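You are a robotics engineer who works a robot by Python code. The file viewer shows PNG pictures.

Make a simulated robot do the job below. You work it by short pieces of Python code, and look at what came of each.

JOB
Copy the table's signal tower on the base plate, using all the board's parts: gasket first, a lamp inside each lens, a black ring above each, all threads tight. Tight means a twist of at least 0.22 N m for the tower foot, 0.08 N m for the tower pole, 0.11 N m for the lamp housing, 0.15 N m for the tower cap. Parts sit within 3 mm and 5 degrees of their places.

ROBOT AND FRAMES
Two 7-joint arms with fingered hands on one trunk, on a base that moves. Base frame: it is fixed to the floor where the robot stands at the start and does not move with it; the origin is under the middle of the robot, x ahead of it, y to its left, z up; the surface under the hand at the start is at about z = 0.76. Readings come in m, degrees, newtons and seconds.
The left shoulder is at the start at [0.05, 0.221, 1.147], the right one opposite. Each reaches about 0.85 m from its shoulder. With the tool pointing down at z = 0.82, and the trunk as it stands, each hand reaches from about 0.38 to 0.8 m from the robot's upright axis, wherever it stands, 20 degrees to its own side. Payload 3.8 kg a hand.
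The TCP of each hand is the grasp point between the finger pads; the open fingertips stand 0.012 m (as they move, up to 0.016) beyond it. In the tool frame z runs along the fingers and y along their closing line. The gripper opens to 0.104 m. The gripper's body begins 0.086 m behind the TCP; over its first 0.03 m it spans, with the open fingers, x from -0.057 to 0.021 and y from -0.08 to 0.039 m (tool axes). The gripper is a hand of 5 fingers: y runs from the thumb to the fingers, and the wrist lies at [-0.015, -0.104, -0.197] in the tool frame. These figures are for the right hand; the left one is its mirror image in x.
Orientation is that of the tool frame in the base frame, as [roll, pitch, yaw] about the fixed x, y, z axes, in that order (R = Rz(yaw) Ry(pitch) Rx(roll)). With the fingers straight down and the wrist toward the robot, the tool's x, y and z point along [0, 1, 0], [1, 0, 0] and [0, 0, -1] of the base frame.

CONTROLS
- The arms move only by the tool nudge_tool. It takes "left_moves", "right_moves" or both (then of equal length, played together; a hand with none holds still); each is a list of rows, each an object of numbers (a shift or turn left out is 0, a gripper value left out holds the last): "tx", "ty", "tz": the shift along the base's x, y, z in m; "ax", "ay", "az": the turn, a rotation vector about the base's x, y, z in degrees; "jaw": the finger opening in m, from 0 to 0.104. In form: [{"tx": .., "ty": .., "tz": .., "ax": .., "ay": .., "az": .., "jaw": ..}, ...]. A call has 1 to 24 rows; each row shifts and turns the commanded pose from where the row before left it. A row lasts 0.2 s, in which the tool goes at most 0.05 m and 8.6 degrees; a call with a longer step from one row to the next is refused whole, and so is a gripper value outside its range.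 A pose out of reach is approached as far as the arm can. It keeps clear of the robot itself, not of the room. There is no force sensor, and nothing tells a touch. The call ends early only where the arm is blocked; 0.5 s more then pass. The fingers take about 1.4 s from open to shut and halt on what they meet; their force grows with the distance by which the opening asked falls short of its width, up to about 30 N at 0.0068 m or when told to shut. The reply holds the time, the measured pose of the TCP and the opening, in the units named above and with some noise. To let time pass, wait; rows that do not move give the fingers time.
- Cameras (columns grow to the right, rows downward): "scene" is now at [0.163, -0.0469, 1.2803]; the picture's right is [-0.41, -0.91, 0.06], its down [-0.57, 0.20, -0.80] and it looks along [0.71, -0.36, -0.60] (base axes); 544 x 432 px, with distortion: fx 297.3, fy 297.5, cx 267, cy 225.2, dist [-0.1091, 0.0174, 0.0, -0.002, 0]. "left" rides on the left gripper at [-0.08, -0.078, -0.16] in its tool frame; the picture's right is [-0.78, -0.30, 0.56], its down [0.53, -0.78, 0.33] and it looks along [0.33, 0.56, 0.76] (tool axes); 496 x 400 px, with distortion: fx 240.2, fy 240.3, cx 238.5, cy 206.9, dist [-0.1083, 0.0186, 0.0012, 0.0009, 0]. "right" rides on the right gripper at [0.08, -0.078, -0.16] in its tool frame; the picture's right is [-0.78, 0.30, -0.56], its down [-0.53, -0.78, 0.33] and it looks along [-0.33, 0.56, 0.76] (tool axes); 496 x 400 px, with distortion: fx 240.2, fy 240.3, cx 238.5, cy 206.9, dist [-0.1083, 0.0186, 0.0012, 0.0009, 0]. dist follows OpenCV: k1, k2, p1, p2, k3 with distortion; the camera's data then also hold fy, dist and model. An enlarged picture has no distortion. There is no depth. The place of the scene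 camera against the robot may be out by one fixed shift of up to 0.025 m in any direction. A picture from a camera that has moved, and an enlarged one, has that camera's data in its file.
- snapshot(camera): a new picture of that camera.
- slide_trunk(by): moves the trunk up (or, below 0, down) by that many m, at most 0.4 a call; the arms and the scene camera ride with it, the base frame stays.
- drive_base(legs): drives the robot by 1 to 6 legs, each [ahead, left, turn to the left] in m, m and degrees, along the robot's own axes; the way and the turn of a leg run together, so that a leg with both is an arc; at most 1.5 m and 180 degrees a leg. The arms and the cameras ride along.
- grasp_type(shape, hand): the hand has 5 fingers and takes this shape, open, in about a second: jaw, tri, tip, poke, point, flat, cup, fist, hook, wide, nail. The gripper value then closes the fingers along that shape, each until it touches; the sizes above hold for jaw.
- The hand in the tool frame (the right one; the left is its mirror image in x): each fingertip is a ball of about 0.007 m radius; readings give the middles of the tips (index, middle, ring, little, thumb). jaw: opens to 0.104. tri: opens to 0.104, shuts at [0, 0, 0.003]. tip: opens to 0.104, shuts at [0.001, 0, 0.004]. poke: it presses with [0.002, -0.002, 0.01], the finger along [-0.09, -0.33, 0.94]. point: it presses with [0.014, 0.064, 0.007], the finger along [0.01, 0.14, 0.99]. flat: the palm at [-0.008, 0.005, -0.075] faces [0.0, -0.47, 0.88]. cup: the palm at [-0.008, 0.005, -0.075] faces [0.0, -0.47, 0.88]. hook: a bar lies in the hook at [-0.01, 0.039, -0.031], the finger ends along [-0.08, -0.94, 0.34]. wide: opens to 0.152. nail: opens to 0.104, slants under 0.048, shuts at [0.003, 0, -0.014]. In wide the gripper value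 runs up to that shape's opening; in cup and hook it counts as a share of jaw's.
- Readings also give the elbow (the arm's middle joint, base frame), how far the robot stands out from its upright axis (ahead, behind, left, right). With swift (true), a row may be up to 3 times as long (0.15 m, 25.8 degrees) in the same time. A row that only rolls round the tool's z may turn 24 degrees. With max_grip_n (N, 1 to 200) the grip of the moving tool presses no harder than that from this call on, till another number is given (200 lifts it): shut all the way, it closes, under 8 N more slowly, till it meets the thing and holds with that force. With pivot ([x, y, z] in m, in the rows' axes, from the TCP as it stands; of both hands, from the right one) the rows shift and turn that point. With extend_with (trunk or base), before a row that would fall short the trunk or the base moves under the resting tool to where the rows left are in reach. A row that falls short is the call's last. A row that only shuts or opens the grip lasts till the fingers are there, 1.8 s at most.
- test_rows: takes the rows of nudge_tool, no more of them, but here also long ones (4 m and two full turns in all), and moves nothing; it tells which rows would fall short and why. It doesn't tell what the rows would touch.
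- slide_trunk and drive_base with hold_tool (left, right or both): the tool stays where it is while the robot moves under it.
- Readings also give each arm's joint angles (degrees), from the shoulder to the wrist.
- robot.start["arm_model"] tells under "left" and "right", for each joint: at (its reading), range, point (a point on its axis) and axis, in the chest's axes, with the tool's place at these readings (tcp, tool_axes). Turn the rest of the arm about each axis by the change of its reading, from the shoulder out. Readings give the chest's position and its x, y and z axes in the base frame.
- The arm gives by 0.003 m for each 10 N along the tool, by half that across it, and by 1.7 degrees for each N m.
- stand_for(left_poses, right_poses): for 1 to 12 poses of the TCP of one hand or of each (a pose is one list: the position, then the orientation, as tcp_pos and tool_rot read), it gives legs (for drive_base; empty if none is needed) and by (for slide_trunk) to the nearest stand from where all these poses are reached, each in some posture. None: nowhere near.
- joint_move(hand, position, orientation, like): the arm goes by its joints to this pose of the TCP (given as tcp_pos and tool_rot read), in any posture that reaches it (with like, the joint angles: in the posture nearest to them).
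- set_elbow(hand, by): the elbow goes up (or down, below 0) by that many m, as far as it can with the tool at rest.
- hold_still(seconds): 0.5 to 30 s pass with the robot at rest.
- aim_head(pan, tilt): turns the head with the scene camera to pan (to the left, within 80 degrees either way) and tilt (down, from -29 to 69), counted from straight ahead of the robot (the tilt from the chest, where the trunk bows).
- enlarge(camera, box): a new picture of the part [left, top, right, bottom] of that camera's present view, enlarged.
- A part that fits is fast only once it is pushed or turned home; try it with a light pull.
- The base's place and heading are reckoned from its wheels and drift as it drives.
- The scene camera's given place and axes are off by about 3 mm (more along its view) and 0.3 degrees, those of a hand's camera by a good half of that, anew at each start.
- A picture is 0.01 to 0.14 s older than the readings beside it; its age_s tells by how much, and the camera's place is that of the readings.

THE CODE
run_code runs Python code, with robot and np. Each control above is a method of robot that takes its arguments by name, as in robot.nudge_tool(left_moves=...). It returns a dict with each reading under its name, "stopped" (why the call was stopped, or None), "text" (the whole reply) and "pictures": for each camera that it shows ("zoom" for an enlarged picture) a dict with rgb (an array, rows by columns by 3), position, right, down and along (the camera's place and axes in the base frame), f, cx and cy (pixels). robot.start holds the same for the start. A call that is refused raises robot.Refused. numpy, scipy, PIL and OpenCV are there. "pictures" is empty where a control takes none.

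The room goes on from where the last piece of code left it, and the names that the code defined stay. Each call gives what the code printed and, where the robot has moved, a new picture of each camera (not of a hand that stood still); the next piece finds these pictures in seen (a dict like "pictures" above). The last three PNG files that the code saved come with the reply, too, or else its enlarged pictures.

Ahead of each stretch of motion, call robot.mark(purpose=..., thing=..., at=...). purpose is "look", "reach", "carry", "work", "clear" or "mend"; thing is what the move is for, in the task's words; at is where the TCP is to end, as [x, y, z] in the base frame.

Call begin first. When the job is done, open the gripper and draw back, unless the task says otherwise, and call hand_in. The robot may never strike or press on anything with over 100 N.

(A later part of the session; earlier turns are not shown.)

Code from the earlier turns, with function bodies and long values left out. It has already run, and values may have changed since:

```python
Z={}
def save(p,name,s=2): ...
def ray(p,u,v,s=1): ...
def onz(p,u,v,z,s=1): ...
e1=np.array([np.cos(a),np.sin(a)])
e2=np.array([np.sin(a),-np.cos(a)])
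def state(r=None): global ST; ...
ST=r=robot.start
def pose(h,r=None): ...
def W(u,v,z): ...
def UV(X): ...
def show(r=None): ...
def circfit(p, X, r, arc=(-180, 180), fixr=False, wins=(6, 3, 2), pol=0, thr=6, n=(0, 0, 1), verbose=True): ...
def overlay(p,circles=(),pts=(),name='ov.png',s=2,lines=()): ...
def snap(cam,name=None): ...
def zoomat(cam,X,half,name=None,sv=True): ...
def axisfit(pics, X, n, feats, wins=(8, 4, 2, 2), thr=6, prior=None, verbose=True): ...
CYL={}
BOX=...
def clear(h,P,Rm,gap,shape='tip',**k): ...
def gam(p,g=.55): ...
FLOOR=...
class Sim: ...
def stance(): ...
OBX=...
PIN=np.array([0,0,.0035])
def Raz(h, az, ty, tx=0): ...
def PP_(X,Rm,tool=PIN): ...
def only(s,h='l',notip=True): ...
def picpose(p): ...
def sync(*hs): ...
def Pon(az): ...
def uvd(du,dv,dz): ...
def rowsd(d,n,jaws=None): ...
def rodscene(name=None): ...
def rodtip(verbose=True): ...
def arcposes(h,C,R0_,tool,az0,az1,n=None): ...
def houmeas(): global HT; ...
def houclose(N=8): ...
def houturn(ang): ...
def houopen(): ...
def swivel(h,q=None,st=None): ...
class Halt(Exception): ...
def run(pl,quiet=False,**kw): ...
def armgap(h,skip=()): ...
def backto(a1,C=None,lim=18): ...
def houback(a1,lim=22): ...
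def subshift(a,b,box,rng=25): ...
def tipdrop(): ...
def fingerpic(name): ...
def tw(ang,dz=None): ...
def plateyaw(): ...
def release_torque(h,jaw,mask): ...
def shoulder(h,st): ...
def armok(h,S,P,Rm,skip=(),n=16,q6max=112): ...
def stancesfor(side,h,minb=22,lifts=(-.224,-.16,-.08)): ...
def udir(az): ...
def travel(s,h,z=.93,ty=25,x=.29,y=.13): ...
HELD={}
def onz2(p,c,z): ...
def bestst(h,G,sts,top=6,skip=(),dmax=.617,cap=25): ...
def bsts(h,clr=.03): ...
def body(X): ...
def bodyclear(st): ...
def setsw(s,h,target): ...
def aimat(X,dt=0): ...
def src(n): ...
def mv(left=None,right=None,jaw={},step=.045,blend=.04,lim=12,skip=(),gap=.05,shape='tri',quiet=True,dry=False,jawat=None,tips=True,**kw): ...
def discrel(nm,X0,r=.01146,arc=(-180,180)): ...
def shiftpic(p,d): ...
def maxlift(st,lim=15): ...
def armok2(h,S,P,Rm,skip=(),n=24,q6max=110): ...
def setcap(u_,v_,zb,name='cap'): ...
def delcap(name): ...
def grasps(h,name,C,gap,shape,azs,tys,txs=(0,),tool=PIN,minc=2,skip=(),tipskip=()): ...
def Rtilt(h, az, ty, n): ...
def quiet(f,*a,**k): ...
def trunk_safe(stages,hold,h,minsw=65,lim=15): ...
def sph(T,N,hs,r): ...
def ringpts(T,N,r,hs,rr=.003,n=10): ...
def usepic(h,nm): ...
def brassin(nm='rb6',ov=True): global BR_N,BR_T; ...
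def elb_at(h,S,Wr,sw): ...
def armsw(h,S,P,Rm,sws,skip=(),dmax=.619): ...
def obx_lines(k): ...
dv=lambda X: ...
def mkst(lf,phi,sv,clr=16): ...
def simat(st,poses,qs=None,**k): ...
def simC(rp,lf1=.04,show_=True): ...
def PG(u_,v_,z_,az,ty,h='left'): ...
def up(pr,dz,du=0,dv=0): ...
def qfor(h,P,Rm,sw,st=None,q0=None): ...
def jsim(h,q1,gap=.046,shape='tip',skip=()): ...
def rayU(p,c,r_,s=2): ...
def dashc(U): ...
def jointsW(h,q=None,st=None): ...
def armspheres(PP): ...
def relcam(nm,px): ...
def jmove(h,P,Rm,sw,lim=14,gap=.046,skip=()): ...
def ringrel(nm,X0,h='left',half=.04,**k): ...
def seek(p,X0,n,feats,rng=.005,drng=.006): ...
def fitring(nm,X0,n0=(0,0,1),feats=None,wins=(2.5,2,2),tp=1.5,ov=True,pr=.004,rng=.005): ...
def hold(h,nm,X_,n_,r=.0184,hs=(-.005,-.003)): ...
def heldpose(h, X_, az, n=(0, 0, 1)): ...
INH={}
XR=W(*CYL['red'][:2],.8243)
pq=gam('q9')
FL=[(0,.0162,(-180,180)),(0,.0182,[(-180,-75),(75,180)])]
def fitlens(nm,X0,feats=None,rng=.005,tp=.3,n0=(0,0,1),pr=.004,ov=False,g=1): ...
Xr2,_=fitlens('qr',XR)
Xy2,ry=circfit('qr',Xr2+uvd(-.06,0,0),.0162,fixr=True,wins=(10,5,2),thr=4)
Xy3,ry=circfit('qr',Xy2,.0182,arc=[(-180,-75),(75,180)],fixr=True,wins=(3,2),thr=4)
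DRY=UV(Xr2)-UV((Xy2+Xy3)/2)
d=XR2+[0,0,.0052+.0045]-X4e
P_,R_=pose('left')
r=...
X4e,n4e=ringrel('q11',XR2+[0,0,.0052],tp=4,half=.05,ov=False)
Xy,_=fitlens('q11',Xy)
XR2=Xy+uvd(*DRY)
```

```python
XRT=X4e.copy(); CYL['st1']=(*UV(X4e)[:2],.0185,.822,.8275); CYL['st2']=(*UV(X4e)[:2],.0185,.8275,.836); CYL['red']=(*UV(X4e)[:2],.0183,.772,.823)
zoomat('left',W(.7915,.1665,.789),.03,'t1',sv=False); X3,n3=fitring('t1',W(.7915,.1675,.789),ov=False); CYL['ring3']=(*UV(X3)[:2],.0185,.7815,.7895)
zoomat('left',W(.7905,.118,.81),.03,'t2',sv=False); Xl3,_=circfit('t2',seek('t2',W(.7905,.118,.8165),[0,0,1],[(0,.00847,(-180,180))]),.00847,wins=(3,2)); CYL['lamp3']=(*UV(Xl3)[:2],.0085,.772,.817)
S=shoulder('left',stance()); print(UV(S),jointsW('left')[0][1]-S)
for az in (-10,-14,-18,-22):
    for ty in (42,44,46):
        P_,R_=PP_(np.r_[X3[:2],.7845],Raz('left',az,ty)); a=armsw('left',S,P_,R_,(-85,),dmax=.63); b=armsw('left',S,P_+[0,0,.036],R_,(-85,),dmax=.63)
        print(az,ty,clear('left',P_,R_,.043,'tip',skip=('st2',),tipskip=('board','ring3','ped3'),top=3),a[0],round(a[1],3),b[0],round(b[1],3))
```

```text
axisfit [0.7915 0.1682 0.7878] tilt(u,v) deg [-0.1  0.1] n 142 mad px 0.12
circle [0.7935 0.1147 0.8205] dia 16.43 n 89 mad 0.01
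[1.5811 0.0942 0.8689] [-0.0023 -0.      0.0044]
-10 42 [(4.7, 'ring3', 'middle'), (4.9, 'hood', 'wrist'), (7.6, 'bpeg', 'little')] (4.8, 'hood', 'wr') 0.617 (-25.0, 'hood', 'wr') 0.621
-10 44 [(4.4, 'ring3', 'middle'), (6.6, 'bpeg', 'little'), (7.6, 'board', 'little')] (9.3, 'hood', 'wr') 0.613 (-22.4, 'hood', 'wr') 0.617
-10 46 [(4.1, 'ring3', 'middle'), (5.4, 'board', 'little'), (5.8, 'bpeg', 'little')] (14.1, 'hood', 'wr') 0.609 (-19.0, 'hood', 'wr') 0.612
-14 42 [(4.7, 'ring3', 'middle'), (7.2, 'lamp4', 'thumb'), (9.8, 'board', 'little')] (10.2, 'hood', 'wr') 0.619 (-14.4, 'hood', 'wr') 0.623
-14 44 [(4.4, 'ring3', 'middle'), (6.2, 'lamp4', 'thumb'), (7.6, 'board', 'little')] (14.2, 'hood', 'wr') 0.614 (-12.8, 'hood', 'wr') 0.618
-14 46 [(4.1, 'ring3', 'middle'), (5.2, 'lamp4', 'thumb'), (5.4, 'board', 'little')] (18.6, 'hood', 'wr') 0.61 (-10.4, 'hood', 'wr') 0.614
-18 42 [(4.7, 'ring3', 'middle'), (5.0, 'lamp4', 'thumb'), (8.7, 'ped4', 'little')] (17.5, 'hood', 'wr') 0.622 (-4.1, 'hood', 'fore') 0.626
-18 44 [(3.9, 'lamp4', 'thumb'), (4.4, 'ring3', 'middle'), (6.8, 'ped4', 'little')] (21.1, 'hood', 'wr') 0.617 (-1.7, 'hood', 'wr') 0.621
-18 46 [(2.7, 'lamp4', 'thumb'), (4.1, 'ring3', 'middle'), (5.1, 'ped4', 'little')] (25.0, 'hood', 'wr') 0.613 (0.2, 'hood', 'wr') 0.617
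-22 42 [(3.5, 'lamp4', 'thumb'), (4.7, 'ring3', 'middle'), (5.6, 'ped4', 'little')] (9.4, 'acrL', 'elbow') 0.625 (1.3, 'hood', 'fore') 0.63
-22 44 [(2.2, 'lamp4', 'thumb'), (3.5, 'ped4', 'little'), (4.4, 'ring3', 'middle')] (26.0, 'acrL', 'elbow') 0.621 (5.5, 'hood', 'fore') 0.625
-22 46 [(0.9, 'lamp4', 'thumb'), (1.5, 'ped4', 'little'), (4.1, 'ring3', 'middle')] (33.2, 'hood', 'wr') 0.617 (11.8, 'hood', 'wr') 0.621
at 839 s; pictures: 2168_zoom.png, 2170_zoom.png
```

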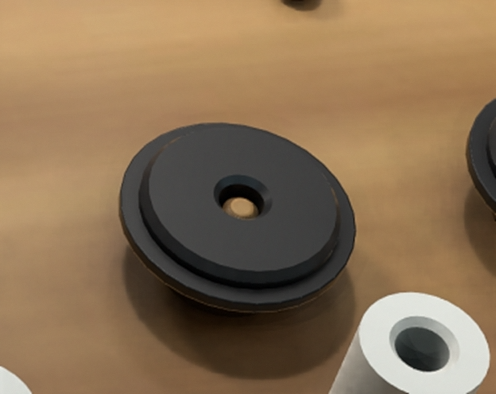

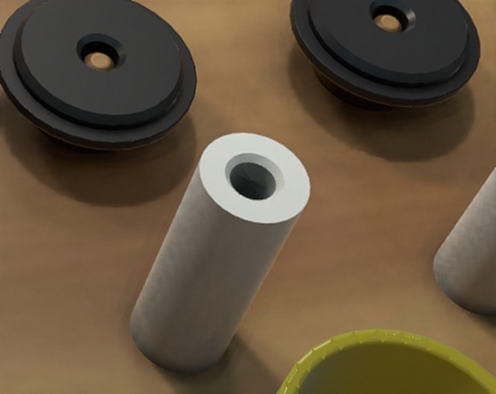

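```python
FLP=[(0,.00847,(-180,180)),(0,.00452,(-180,180))]
def fitlamp(nm,X0,rng=.005,tp=.3,n0=(0,0,1),pr=.006,ov=False,feats=None): return fitlens(nm,X0,feats or FLP,rng,tp,n0,pr,ov)
Xl3,_=fitlamp('t2',W(.7905,.118,.8165)); CYL['lamp3']=(*UV(Xl3)[:2],.0085,.772,.817)
u3,v3=UV(X3)[:2]; sync('left'); P_,R_=pose('left')
wp3=[(P_+[0,0,.02],R_),PG(.825,.105,.85,-30,48),PG(u3+.002,v3-.003,.826,-17,55),PG(u3,v3+.001,.808,-15,51)]
s=mv(left=wp3,shape='tip',gap=.043,skip=('st2',),blend=.015,dry=True,tips=False); only(s,notip=False).rep(7)
s.arms('dn',blend=.005,left=[PG(u3,v3,.7845,-15,45)]); only(s,notip=False).rep(7)
```

```text
axisfit [0.7904 0.1182 0.8154] tilt(u,v) deg [-0.1  0.1] n 133 mad px 0.15
rows 5 clear [(9.8, 'hood', 'l', 'wrist'), (25.9, 'polesock', 'l', 'little'), (28.7, 'rpeg4', 'l', 'little')] err 0.0001 
  err 0.0001 [(2.2, 'st1', 'l', 'tip', 'mv'), (5.0, 'red', 'l', 'tip', 'mv'), (7.1, 'lamp3', 'l', 'tip', 'mv'), (9.2, 'lamp4', 'l', 'tip', 'mv'), (9.8, 'hood', 'l', 'wrist', 'mv'), (13.1, 'ring3', 'l', 'tip', 'mv'), (21.5, 'cab', '', 'base', 'mv')]
   left [ 129.   31.   89.   40. -105.  -34.   73.] el uv [1.3  0.03 0.9 ] body [0.39 0.4 ]
   right [-43. -13.   5. 128.   3. -11.  35.] el uv [2.04 0.05 0.76] body [-0.11 -0.16]
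  err 0.0001 [(2.5, 'ring3', 'l', 'tip', 'dn'), (3.6, 'board', 'l', 'tip', 'dn'), (5.0, 'lamp4', 'l', 'thumb', 'dn'), (8.2, 'ped3', 'l', 'tip', 'dn'), (9.1, 'lamp3', 'l', 'tip', 'dn'), (12.7, 'hood', 'l', 'wr', 'dn'), (21.5, 'cab', '', 'base', 'dn')]
   left [ 128.   36.   89.   31. -108.  -39.   74.] el uv [1.29 0.05 0.89] body [0.37 0.41]
   right [-43. -13.   5. 128.   3. -11.  35.] el uv [2.04 0.05 0.76] body [-0.11 -0.16]
at 839 s; pictures: scene
```

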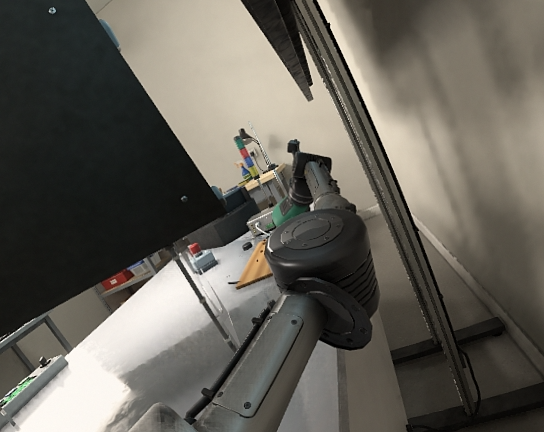

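```python
robot.mark(purpose='reach',thing='black ring (third)',at=PG(u3,v3,.7845,-15,45)[0].tolist())
wp3[0]=(P_+[0,0,.022]-R_[:,1]*.001,R_)
r=mv(left=wp3,shape='tip',gap=.043,skip=('st2',),blend=.015,tips=False,lim=7,step=.035)
X3,n3=ringrel('t3',X3)
```

```text
rows 7 clear [(9.8, 'hood', 'l', 'wrist'), (25.9, 'polesock', 'l', 'little'), (28.7, 'rpeg4', 'l', 'little')] err 0.0001 
   left [0.7962 0.1697 0.8122] q [127.6, 29.6, 90.1, 41.1, -106.7, -33.0, 74.8] swivel (-95.3, 0.081) [(23.0, 'hood', 'wr'), (37.8, 'table', 'shoulder')]
axisfit [0.7933 0.1692 0.7893] tilt(u,v) deg [0.  0.1] n 137 mad px 0.11
ring centre in tool [20.3  0.3 19.2] axis [-0.776  0.007 -0.631] | nominal pinch: up 25.6 side 0.6 along -0.3 | tips up [25.6 25.5] gap 0.0439
at 840 s; pictures: scene, left, ov.png
```

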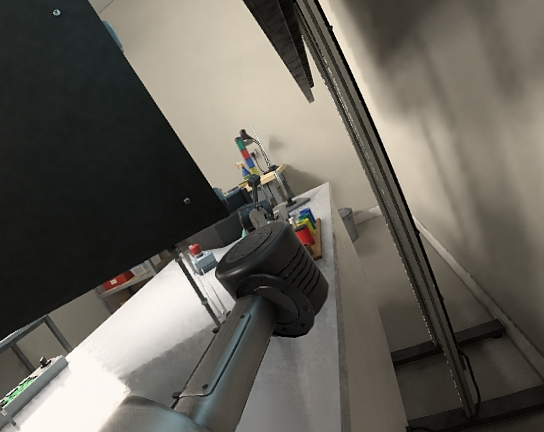

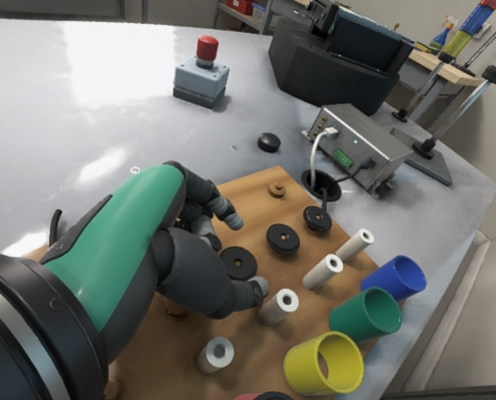

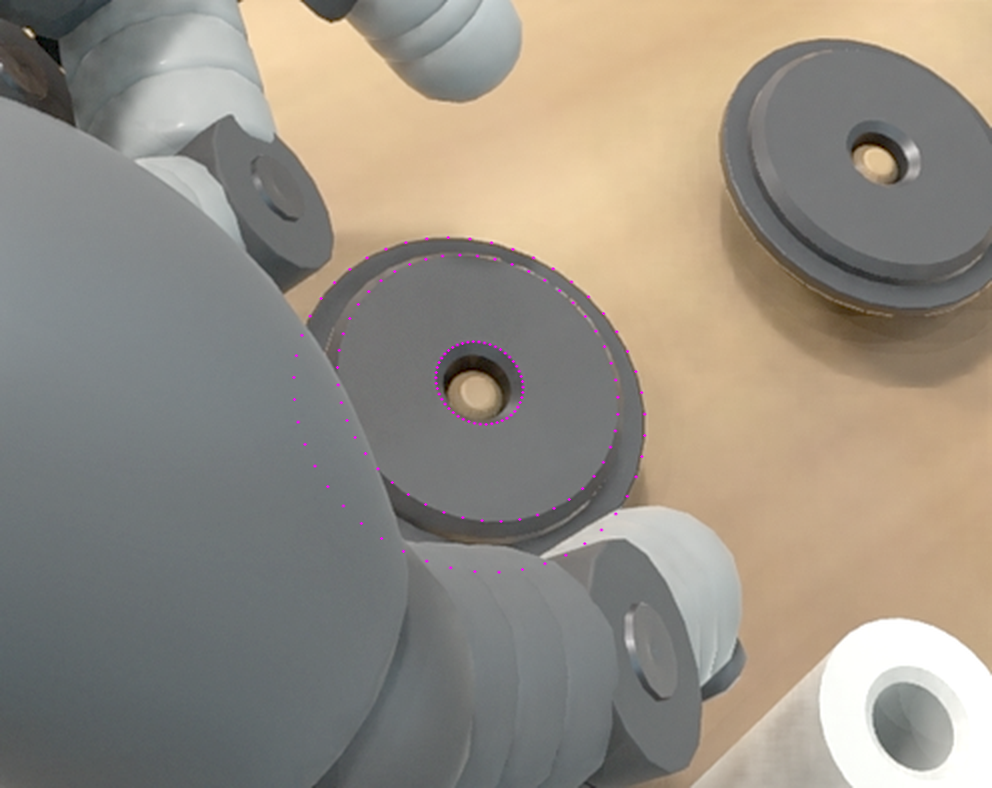

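```python
PINL=np.array([0,-.0015,.0035]); usepic('left','t3'); R3=Raz('left',-15,45,1.5); P3,_=PP_(X3-[0,0,.0051],R3,tool=PINL)
r=mv(left=[(P3,R3)],shape='tip',gap=.043,skip=('st2',),lim=3,step=.012,tips=False)
X3b,_=ringrel('t4',X3)
```

```text
rows 5 clear [(4.0, 'lamp4', 'l', 'thumb'), (8.3, 'ped4', 'l', 'little')] err 0.0000 
   left [0.795  0.1705 0.7863] q [126.1, 33.2, 91.0, 35.8, -106.6, -35.7, 70.3] swivel (-95.0, 0.067) [(33.1, 'hood', 'wr'), (37.9, 'table', 'shoulder')]
axisfit [0.7925 0.1688 0.7898] tilt(u,v) deg [-0.2 -0.1] n 141 mad px 0.10
ring centre in tool [-2.4 -1.6  2.2] axis [-0.708  0.022 -0.706] | nominal pinch: up -2.6 side -0.7 along 1.6 | tips up [-2.2 -3.1] gap 0.0439
at 842 s; pictures: scene, left, ov.png
```

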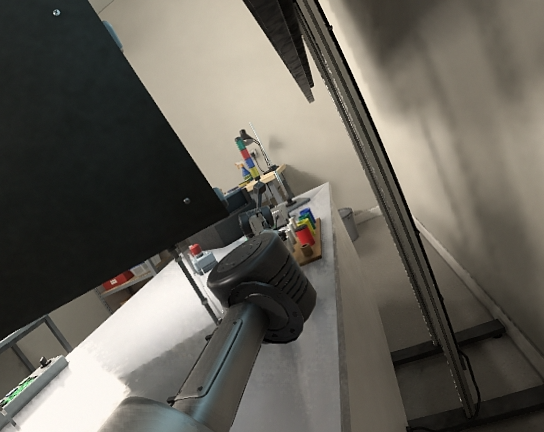

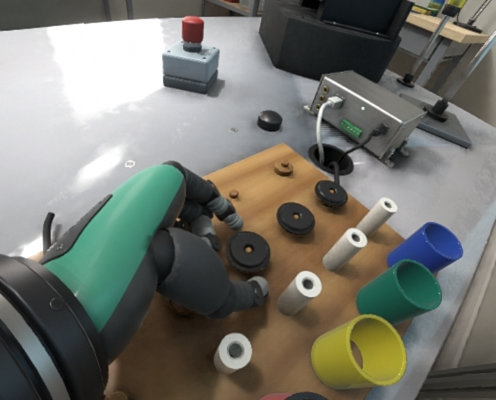

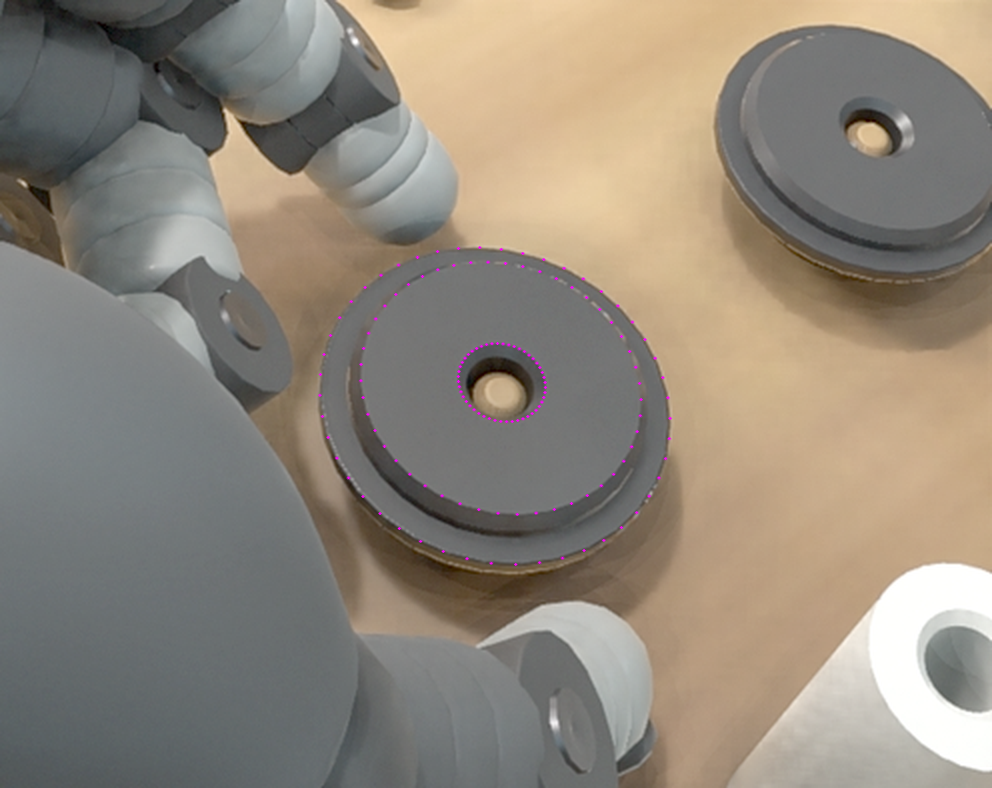

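```python
def closeon(h,nm,C,N,tool=None,pre=.04,wait=4):
    P_,R_=picpose(nm); d=C-(P_+R_@(PINL if tool is None else tool)); print('shift',(d*1000).round(1))
    r=robot.nudge_tool(**{h+'_moves':[dict(tx=float(d[0]),ty=float(d[1]),tz=float(d[2]),jaw=pre),dict(jaw=0.)]+[dict()]*wait},max_grip_n=N); state(r); print(r['time'],r[h+'_finger_gap'],np.array(r[h+'_fingertips'])[[0,4,1]].tolist(),r['stopped']); return r
closeon('left','t4',X3b-[0,0,.0053],3)
X3c,n3c=ringrel('t5',X3b,tp=4,ov=False); P_,R_=picpose('t5'); upv=(PIN-R_.T@(X3c-n3c*.0041-P_))@(R_.T@n3c)
if -.0025<upv<.0003:
    robot.mark(purpose='carry',thing='black ring (onto the red lens)',at=W(.85,.067,.837).tolist())
    r=run(dict(left_moves=rowsd(np.array([0,0,.006]),3)+rowsd(np.array([0,0,.005]),1)),quiet=True); X3d,n3d=ringrel('t6',X3c+[0,0,.011],tp=4)
```

```text
shift [-0.3  0.7  1.4]
843.4 0.0322 [[0.0001, 0.0245, 0.004], [-0.0001, -0.0231, 0.0032], [0.0088, -0.0032, -0.0532]] None
axisfit [0.7923 0.1684 0.7884] tilt(u,v) deg [-0.2  0.5] n 133 mad px 0.09
ring centre in tool [-0.3 -1.3  2.7] axis [-0.708  0.031 -0.706] | nominal pinch: up -0.7 side 0.4 along 1.3 | tips up [-0.4 -1.2] gap 0.0322
axisfit [0.7962 0.1714 0.8052] tilt(u,v) deg [-4.   1.1] n 68 mad px 0.36
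ring centre in tool [-1.9  0.5 -4.2] axis [-0.745  0.065 -0.664] | nominal pinch: up -6.6 side 4.5 along -0.5 | tips up [-4.5 -6.8] gap 0.0278
at 845 s; pictures: scene, left, ov.png
```

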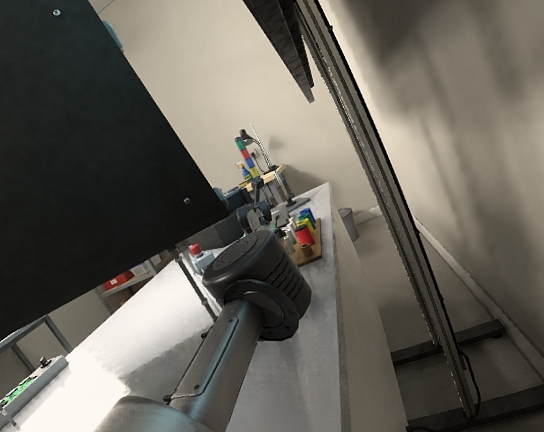

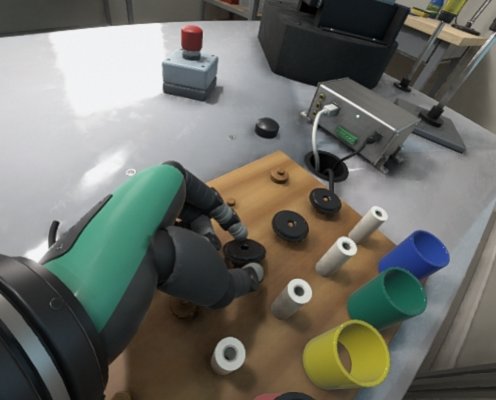

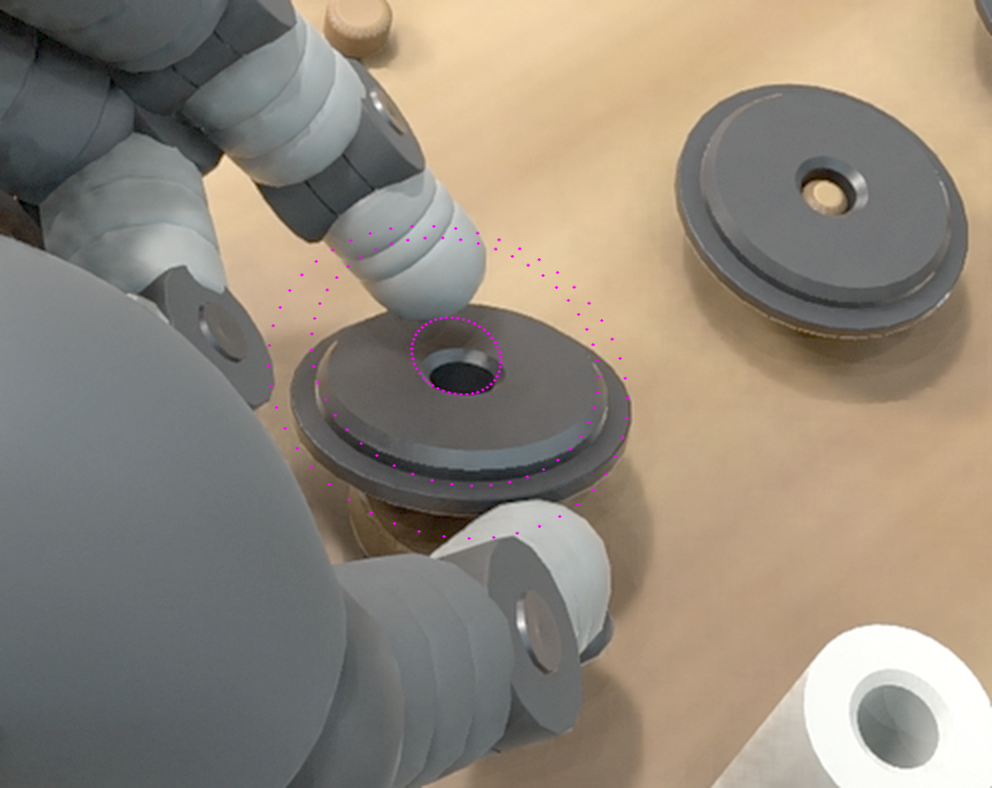

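```python
zoomat('left',X3c+[0,0,.011],.04,'t7'); 
yv=picpose('t7')[1][:,1]; n0=np.array([0,0,1.])+yv*.5; n0/=np.linalg.norm(n0); o,dr=ray(Z['t7'],464,371,2); X0=o+dr*((X3c+[0,0,.011]-o)@dr)
FRt=[(0,.01454,(-80,80)),(0,.00452,(-180,180)),(-.003,.01836,[(-130,-40),(40,130)])]
best=None
for tl in (.35,.45,.55,.65):
    n0=np.array([0,0,1.])+yv*tl; n0/=np.linalg.norm(n0); X_,n_=fitring('t7',X0,n0,FRt,tp=15,ov=False,wins=(4,3,2,2),rng=.002)
X3d,n3d=fitring('t7',X_,n_,FRt,tp=15,rng=.001); P_,R_=picpose('t7'); Cn=R_.T@(X3d-n3d*.0041-P_); Nn=R_.T@n3d; T=np.array(ST['left_fingertips'])[[0,4]]
print(Cn*1000,Nn,T,(T-Cn)@Nn*1000,np.linalg.norm(np.cross(T-Cn,Nn),axis=1)*1000)
```

```text
axisfit [0.7888 0.1754 0.7898] tilt(u,v) deg [-9.4 18.5] n 59 mad px 0.54
axisfit [0.7916 0.1726 0.796 ] tilt(u,v) deg [-13.4  22.7] n 60 mad px 0.49
axisfit [0.7894 0.1751 0.7924] tilt(u,v) deg [-12.7  28.9] n 72 mad px 0.52
axisfit [0.7907 0.1734 0.7961] tilt(u,v) deg [-11.1  29.4] n 67 mad px 0.50
axisfit [0.7872 0.176  0.789 ] tilt(u,v) deg [-11.7  29.8] n 75 mad px 0.52
[ 5.7252  4.6508 11.0931] [-0.583   0.5753 -0.5738] [[-0.0005  0.0188  0.0028]
 [-0.0002 -0.0187  0.0023]] [16.5272 -4.9344] [ 5.8805 25.1662]
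at 846 s; pictures: t7.png, ov.png
```

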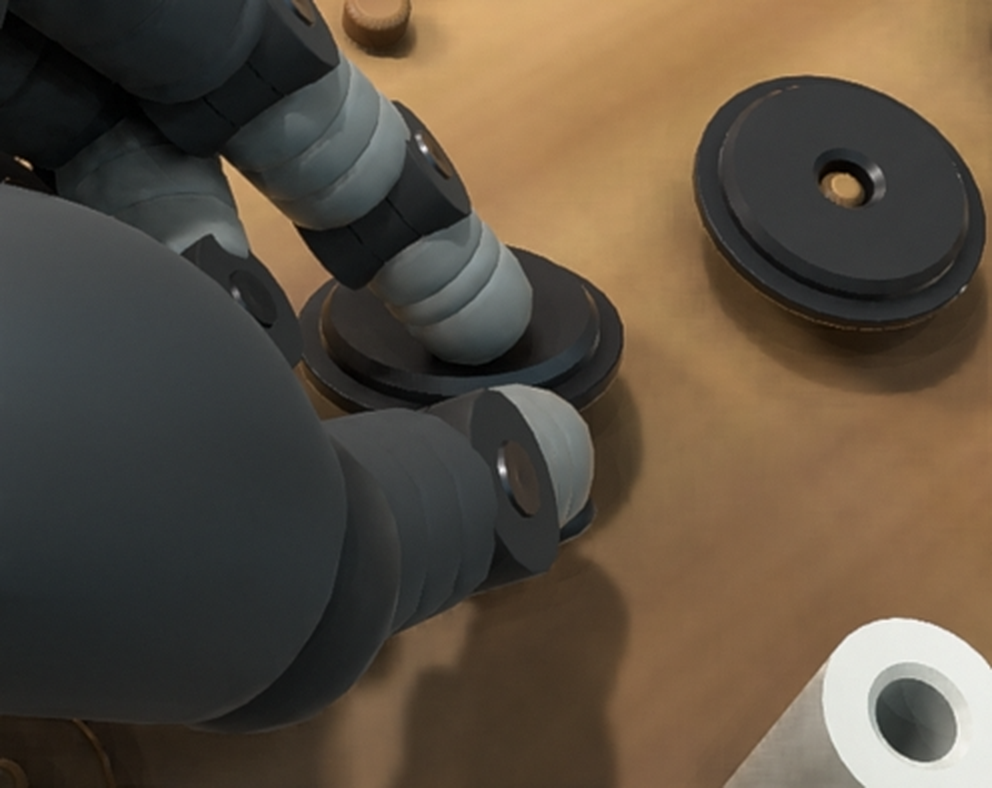

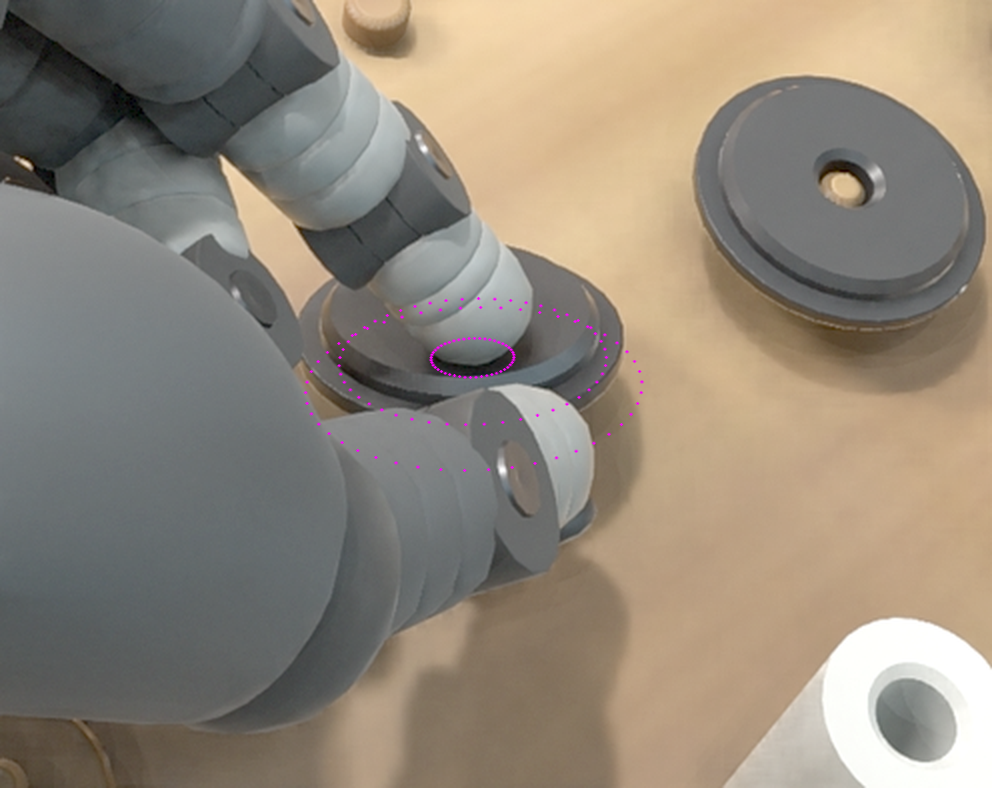

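```python
robot.mark(purpose='mend',thing='black ring (third)',at=(pose('left')[0]+[0,0,.012]).tolist())
sync('left'); P_,R_=pose('left'); Pn_=P_+R_@PIN; Rn=Raz('left',-15,50)
r=mv(left=[PP_(Pn_+[0,0,.012],Rn)],shape='tip',gap=.043,skip=('st2','ring3'),lim=3,step=.008,tips=False,jawat={('left',0):.046})
zoomat('left',X3c+uvd(0,.008,0),.04,'t8'); save(gam('t5'),'t5.png',2)
```

```text
rows 5 clear [(5.6, 'lamp4', 'l', 'thumb'), (8.7, 'hood', 'l', 'wr'), (20.4, 'ped4', 'l', 'little')] err 0.0001 
   left [0.7945 0.1711 0.8071] q [127.2, 31.0, 89.7, 39.5, -104.8, -33.8, 72.5] swivel (-94.7, 0.077) [(22.3, 'hood', 'wr'), (37.9, 'table', 'shoulder')]
at 847 s; pictures: scene, left, t8.png, t5.png
```

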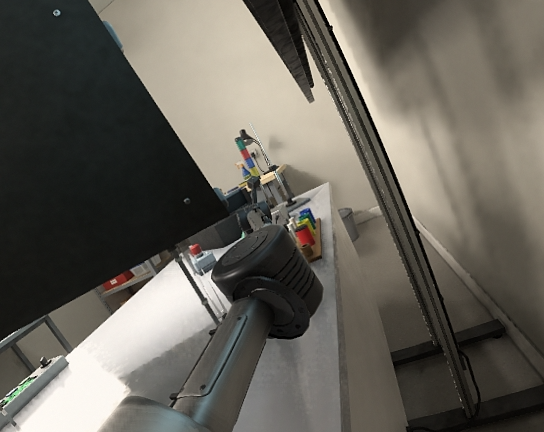

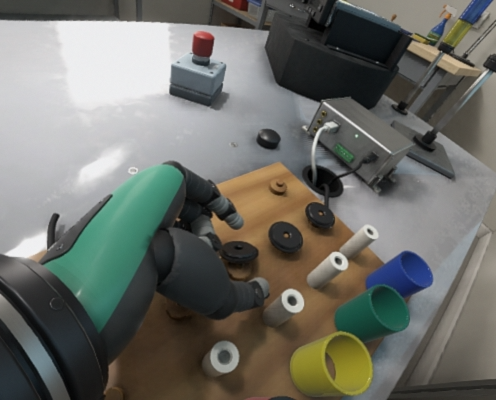

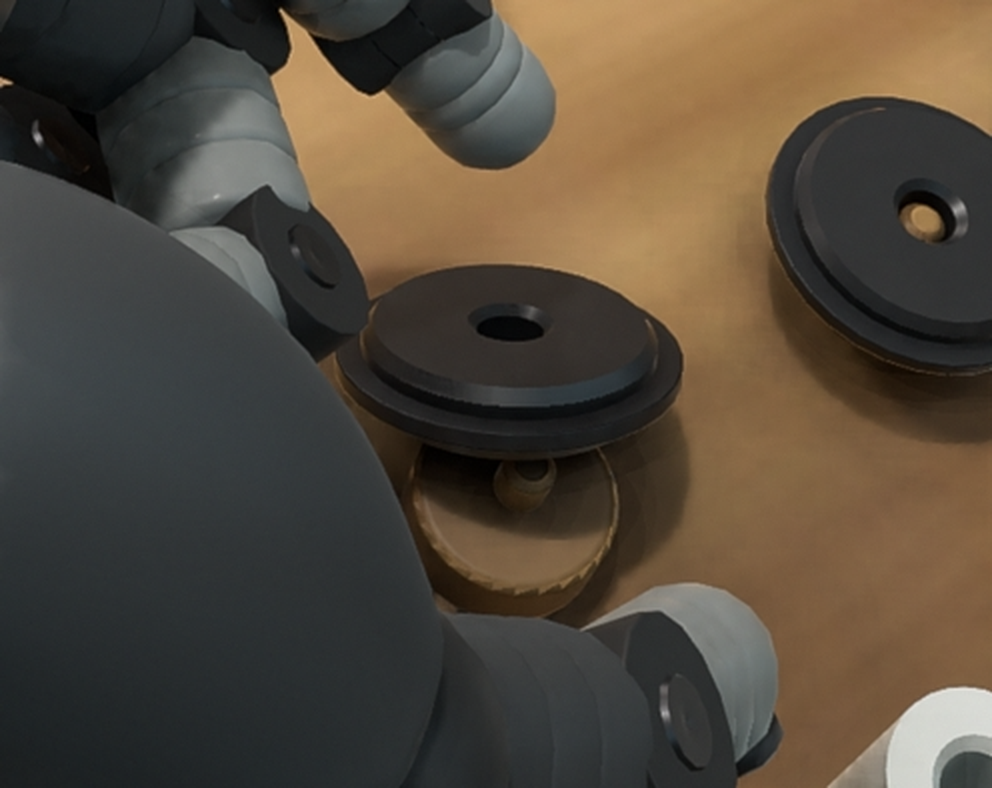

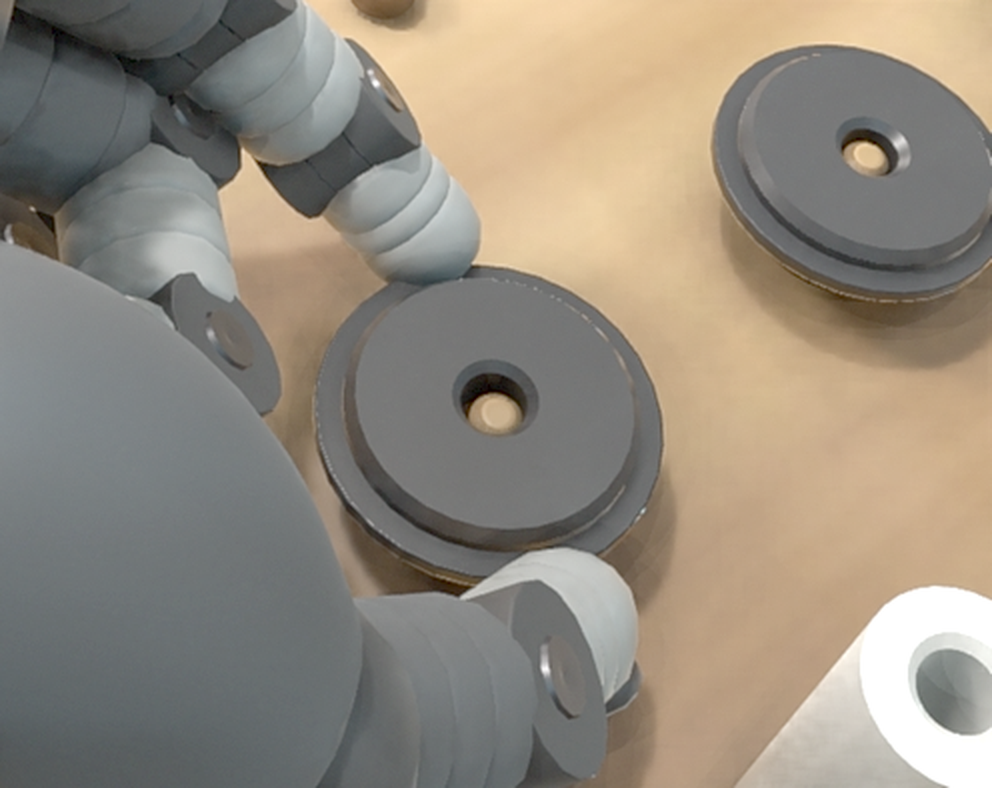

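```python
p=Z['t8']; o,dr=ray(p,510,322,2)
FRt=[(0,.01454,(-180,180)),(0,.00452,(-180,180)),(-.003,.01836,[(-100,100)])]
n0=uvd(-.19,.5,1); n0/=np.linalg.norm(n0)
for z in (.787,.789,.791):
    X_,n_=axisfit([gam(p)],o+dr*(z-o[2])/dr[2],n0,FRt,wins=(5,4,3,2,2),thr=2.5,prior=([.005]*3,20))
XL,nL=X_,n_
Xp,rp_=circfit(gam(p),onz(p,516,512,.7812,2),.0112,arc=(-100,100),wins=(5,3,2),thr=3)
overlay(gam(p),circles=[(XL,.01454,nL),(XL,.00452,nL),(XL-nL*.003,.01836,nL),(XL-nL*.0052,.01836,nL),(Xp,rp_)])
C_=XL-nL*.0041; print('tilt',np.degrees(np.arccos(nL[2])),'downhill az',np.degrees(np.arctan2(nL[:2]@e2,nL[:2]@e1)),'centre',UV(C_),'from pedestal',(UV(C_)-UV(Xp))*1000)
dn=np.array([0,0,-1.]); dn-=nL*(dn@nL); dn/=np.linalg.norm(dn); print('low rim z',(XL-nL*.0052+dn*.0184)[2],'low spigot z',(XL-nL*.0082+dn*.0146)[2])
```

```text
axisfit [0.7869 0.1819 0.7885] tilt(u,v) deg [-8.7 25.6] n 96 mad px 0.45
axisfit [0.7869 0.1819 0.7885] tilt(u,v) deg [-8.6 25.7] n 98 mad px 0.43
axisfit [0.7869 0.1819 0.7885] tilt(u,v) deg [-8.5 25.7] n 96 mad px 0.40
circle [0.7949 0.167  0.7812] dia 22.74 n 27 mad 0.10
tilt 28.23195015009538 downhill az 108.21662259837133 centre [0.7875 0.1801 0.7849] from pedestal [-7.332  13.1308  3.6679]
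low rim z 0.775194822549825 low spigot z 0.7743492632593881
at 847 s; pictures: ov.png
```

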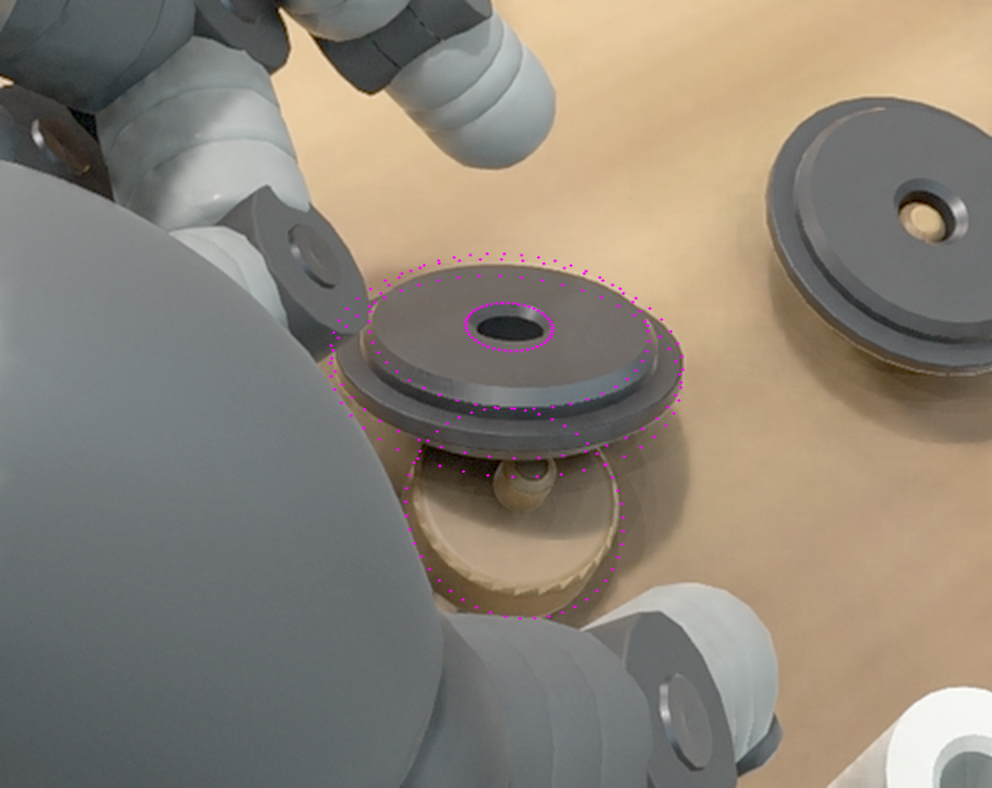

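```python
import inspect
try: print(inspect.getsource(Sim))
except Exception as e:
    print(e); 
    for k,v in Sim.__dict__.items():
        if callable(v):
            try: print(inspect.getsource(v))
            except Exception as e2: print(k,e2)
print(CYL); print(BOX); print(OBX); print(FLOOR)
```

```text
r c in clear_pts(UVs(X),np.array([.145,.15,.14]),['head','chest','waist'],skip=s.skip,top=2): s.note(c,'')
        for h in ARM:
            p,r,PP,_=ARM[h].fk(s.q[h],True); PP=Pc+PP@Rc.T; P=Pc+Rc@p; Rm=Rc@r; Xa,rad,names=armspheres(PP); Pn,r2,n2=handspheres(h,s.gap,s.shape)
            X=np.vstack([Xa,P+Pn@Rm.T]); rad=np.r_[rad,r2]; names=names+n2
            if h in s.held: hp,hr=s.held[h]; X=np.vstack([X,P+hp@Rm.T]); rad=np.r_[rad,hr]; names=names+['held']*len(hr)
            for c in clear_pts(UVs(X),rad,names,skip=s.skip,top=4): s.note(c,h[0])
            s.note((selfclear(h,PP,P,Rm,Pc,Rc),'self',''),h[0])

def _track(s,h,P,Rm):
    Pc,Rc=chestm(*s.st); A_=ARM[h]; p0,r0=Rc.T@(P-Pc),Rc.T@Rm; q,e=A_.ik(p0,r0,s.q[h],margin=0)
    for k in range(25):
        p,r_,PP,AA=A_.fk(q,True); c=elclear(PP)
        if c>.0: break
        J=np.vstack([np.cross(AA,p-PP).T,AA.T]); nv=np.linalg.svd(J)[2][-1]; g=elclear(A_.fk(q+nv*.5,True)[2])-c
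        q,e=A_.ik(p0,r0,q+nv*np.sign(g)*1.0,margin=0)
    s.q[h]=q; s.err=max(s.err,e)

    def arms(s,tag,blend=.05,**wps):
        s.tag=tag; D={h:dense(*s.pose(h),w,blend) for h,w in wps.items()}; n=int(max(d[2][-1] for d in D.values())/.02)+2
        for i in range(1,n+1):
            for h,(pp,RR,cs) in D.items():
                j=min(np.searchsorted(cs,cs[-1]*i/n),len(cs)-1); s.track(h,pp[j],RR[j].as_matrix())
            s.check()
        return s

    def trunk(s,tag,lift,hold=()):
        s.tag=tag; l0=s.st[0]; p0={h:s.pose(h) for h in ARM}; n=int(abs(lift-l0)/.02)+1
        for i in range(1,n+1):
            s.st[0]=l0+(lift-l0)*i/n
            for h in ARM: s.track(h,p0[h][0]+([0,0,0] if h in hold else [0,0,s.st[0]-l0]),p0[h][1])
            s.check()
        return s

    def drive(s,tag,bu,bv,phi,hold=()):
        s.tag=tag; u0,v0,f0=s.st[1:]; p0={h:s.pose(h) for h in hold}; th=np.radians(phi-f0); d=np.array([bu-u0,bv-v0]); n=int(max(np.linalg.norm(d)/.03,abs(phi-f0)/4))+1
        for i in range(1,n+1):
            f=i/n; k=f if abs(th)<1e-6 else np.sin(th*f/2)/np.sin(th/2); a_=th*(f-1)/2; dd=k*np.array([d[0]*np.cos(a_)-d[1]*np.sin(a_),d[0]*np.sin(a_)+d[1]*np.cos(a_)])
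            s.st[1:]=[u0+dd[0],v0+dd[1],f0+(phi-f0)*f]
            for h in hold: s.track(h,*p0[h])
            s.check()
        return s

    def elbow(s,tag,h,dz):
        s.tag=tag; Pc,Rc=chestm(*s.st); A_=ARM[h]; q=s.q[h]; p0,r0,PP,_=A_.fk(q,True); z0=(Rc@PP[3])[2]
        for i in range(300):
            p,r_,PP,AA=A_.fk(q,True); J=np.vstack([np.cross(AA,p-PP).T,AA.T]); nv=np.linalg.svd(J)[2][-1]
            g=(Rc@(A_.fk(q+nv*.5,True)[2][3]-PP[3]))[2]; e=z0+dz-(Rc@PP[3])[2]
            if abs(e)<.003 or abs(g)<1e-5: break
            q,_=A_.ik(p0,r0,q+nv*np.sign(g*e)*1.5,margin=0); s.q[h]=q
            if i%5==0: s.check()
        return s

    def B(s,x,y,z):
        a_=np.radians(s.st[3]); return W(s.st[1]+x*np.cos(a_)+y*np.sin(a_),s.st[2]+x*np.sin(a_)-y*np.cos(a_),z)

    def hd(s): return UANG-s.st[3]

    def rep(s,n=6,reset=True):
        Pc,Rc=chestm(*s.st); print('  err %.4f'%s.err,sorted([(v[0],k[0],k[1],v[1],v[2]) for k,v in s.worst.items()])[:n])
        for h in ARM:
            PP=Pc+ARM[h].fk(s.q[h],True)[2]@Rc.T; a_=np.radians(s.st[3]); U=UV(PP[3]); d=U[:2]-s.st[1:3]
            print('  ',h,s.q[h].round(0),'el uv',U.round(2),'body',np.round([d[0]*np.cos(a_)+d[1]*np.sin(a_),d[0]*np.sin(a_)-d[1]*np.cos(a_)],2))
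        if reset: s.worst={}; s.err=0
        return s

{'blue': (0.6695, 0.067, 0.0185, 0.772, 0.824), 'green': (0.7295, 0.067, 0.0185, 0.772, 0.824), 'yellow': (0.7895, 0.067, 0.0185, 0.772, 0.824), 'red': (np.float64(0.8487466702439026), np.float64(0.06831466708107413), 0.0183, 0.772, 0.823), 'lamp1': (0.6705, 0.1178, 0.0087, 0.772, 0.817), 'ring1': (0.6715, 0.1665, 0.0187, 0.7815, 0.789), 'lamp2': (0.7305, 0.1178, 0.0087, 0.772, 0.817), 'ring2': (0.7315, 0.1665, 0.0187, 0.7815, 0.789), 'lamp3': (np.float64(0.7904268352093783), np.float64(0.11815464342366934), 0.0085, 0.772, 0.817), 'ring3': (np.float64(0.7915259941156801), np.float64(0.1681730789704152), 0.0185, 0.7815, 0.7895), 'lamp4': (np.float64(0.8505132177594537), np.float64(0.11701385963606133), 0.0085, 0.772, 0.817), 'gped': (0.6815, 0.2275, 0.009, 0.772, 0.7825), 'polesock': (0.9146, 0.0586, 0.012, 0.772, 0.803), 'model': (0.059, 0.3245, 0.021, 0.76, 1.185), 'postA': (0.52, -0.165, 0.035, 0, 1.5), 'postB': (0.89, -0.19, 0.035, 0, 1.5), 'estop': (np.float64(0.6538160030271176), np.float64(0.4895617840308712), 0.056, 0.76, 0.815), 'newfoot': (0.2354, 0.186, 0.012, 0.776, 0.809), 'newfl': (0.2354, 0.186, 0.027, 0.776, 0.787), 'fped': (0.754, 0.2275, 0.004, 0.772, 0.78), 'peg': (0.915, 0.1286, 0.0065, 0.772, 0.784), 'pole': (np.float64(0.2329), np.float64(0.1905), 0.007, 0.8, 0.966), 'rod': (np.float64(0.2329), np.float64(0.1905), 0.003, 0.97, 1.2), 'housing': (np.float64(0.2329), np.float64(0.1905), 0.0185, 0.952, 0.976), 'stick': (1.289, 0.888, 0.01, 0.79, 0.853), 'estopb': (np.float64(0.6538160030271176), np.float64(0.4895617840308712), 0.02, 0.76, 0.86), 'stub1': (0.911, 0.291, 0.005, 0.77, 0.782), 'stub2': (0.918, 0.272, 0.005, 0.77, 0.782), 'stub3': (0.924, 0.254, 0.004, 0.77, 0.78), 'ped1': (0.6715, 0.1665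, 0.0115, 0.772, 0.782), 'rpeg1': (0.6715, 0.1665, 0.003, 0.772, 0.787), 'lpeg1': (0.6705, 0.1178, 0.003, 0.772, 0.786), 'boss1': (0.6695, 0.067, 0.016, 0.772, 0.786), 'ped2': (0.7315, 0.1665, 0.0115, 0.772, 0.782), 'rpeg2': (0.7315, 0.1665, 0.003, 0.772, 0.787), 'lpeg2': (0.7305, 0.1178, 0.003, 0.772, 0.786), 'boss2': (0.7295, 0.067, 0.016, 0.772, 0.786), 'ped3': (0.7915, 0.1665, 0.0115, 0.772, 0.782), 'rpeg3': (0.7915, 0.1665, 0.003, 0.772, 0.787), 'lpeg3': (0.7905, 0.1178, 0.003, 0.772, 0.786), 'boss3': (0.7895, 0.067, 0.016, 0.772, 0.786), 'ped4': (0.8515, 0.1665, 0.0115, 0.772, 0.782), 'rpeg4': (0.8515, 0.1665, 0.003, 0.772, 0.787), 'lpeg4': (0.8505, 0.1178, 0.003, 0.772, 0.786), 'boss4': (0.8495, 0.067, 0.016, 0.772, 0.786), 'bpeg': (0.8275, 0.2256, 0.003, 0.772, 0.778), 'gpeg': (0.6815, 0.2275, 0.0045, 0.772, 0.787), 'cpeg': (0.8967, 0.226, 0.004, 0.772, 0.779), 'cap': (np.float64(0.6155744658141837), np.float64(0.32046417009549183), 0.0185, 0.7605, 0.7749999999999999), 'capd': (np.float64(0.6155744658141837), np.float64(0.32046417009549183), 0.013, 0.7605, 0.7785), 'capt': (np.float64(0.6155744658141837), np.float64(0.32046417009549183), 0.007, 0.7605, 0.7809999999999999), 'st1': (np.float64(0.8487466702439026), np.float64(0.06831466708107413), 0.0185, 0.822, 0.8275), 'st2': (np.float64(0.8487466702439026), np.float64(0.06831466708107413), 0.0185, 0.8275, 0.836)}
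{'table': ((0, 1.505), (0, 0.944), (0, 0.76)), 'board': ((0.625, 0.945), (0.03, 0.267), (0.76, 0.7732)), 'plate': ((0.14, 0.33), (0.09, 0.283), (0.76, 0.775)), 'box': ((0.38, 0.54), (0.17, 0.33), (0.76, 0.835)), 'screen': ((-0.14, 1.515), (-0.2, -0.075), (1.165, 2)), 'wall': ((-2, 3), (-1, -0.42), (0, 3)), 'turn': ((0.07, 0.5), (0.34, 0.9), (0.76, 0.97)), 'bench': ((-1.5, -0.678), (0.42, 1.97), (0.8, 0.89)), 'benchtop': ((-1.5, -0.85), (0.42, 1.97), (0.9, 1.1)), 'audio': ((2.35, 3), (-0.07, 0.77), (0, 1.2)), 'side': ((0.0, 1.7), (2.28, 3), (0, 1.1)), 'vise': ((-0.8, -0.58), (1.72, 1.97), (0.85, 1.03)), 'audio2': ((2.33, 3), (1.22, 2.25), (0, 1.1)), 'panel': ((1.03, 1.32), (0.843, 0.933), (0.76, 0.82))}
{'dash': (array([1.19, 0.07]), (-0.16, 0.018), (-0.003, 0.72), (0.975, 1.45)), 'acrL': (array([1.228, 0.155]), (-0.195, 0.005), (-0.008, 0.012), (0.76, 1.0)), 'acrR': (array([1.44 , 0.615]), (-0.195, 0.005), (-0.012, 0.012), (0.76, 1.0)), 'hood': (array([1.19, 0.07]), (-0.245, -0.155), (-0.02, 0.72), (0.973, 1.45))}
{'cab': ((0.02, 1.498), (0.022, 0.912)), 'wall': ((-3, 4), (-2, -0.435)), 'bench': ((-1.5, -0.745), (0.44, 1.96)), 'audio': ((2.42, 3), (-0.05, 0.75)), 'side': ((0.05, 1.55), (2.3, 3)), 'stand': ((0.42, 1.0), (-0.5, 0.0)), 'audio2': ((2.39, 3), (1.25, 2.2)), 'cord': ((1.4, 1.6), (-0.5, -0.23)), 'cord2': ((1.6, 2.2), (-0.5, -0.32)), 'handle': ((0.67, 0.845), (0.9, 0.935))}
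at 847 s; pictures: none, as the robot has not moved
```

```python
show(); snap('left','l0'); snap('scene','s0'); zoomat('left',W(0.79,0.178,0.785),.045,'l1')
```

```text
left uvz [0.7945 0.1711 0.8071] rot [179.8, 49.8, -51.9] gap 0.043 q [127.2, 31.0, 89.7, 39.5, -104.8, -33.8, 72.5] elbow [1.2974 0.0353 0.903 ]
right uvz [ 1.8424 -0.2815  0.3746] rot [-179.9, -24.7, 143.6] gap 0.0145 q [-42.2, -12.7, 5.3, 127.3, 3.2, -11.1, 35.4] elbow [2.0395 0.0508 0.7626]
t 846.9 base uv [1.8485 0.0679] hd 96.8 chest [2.0041, -0.7701, 0.8954] pitch 30.2 trunk [-0.002, 0.455] out [0.634, 0.355, 0.909, 0.347] stopped None
at 847 s; pictures: l0.png, s0.png, l1.png
```

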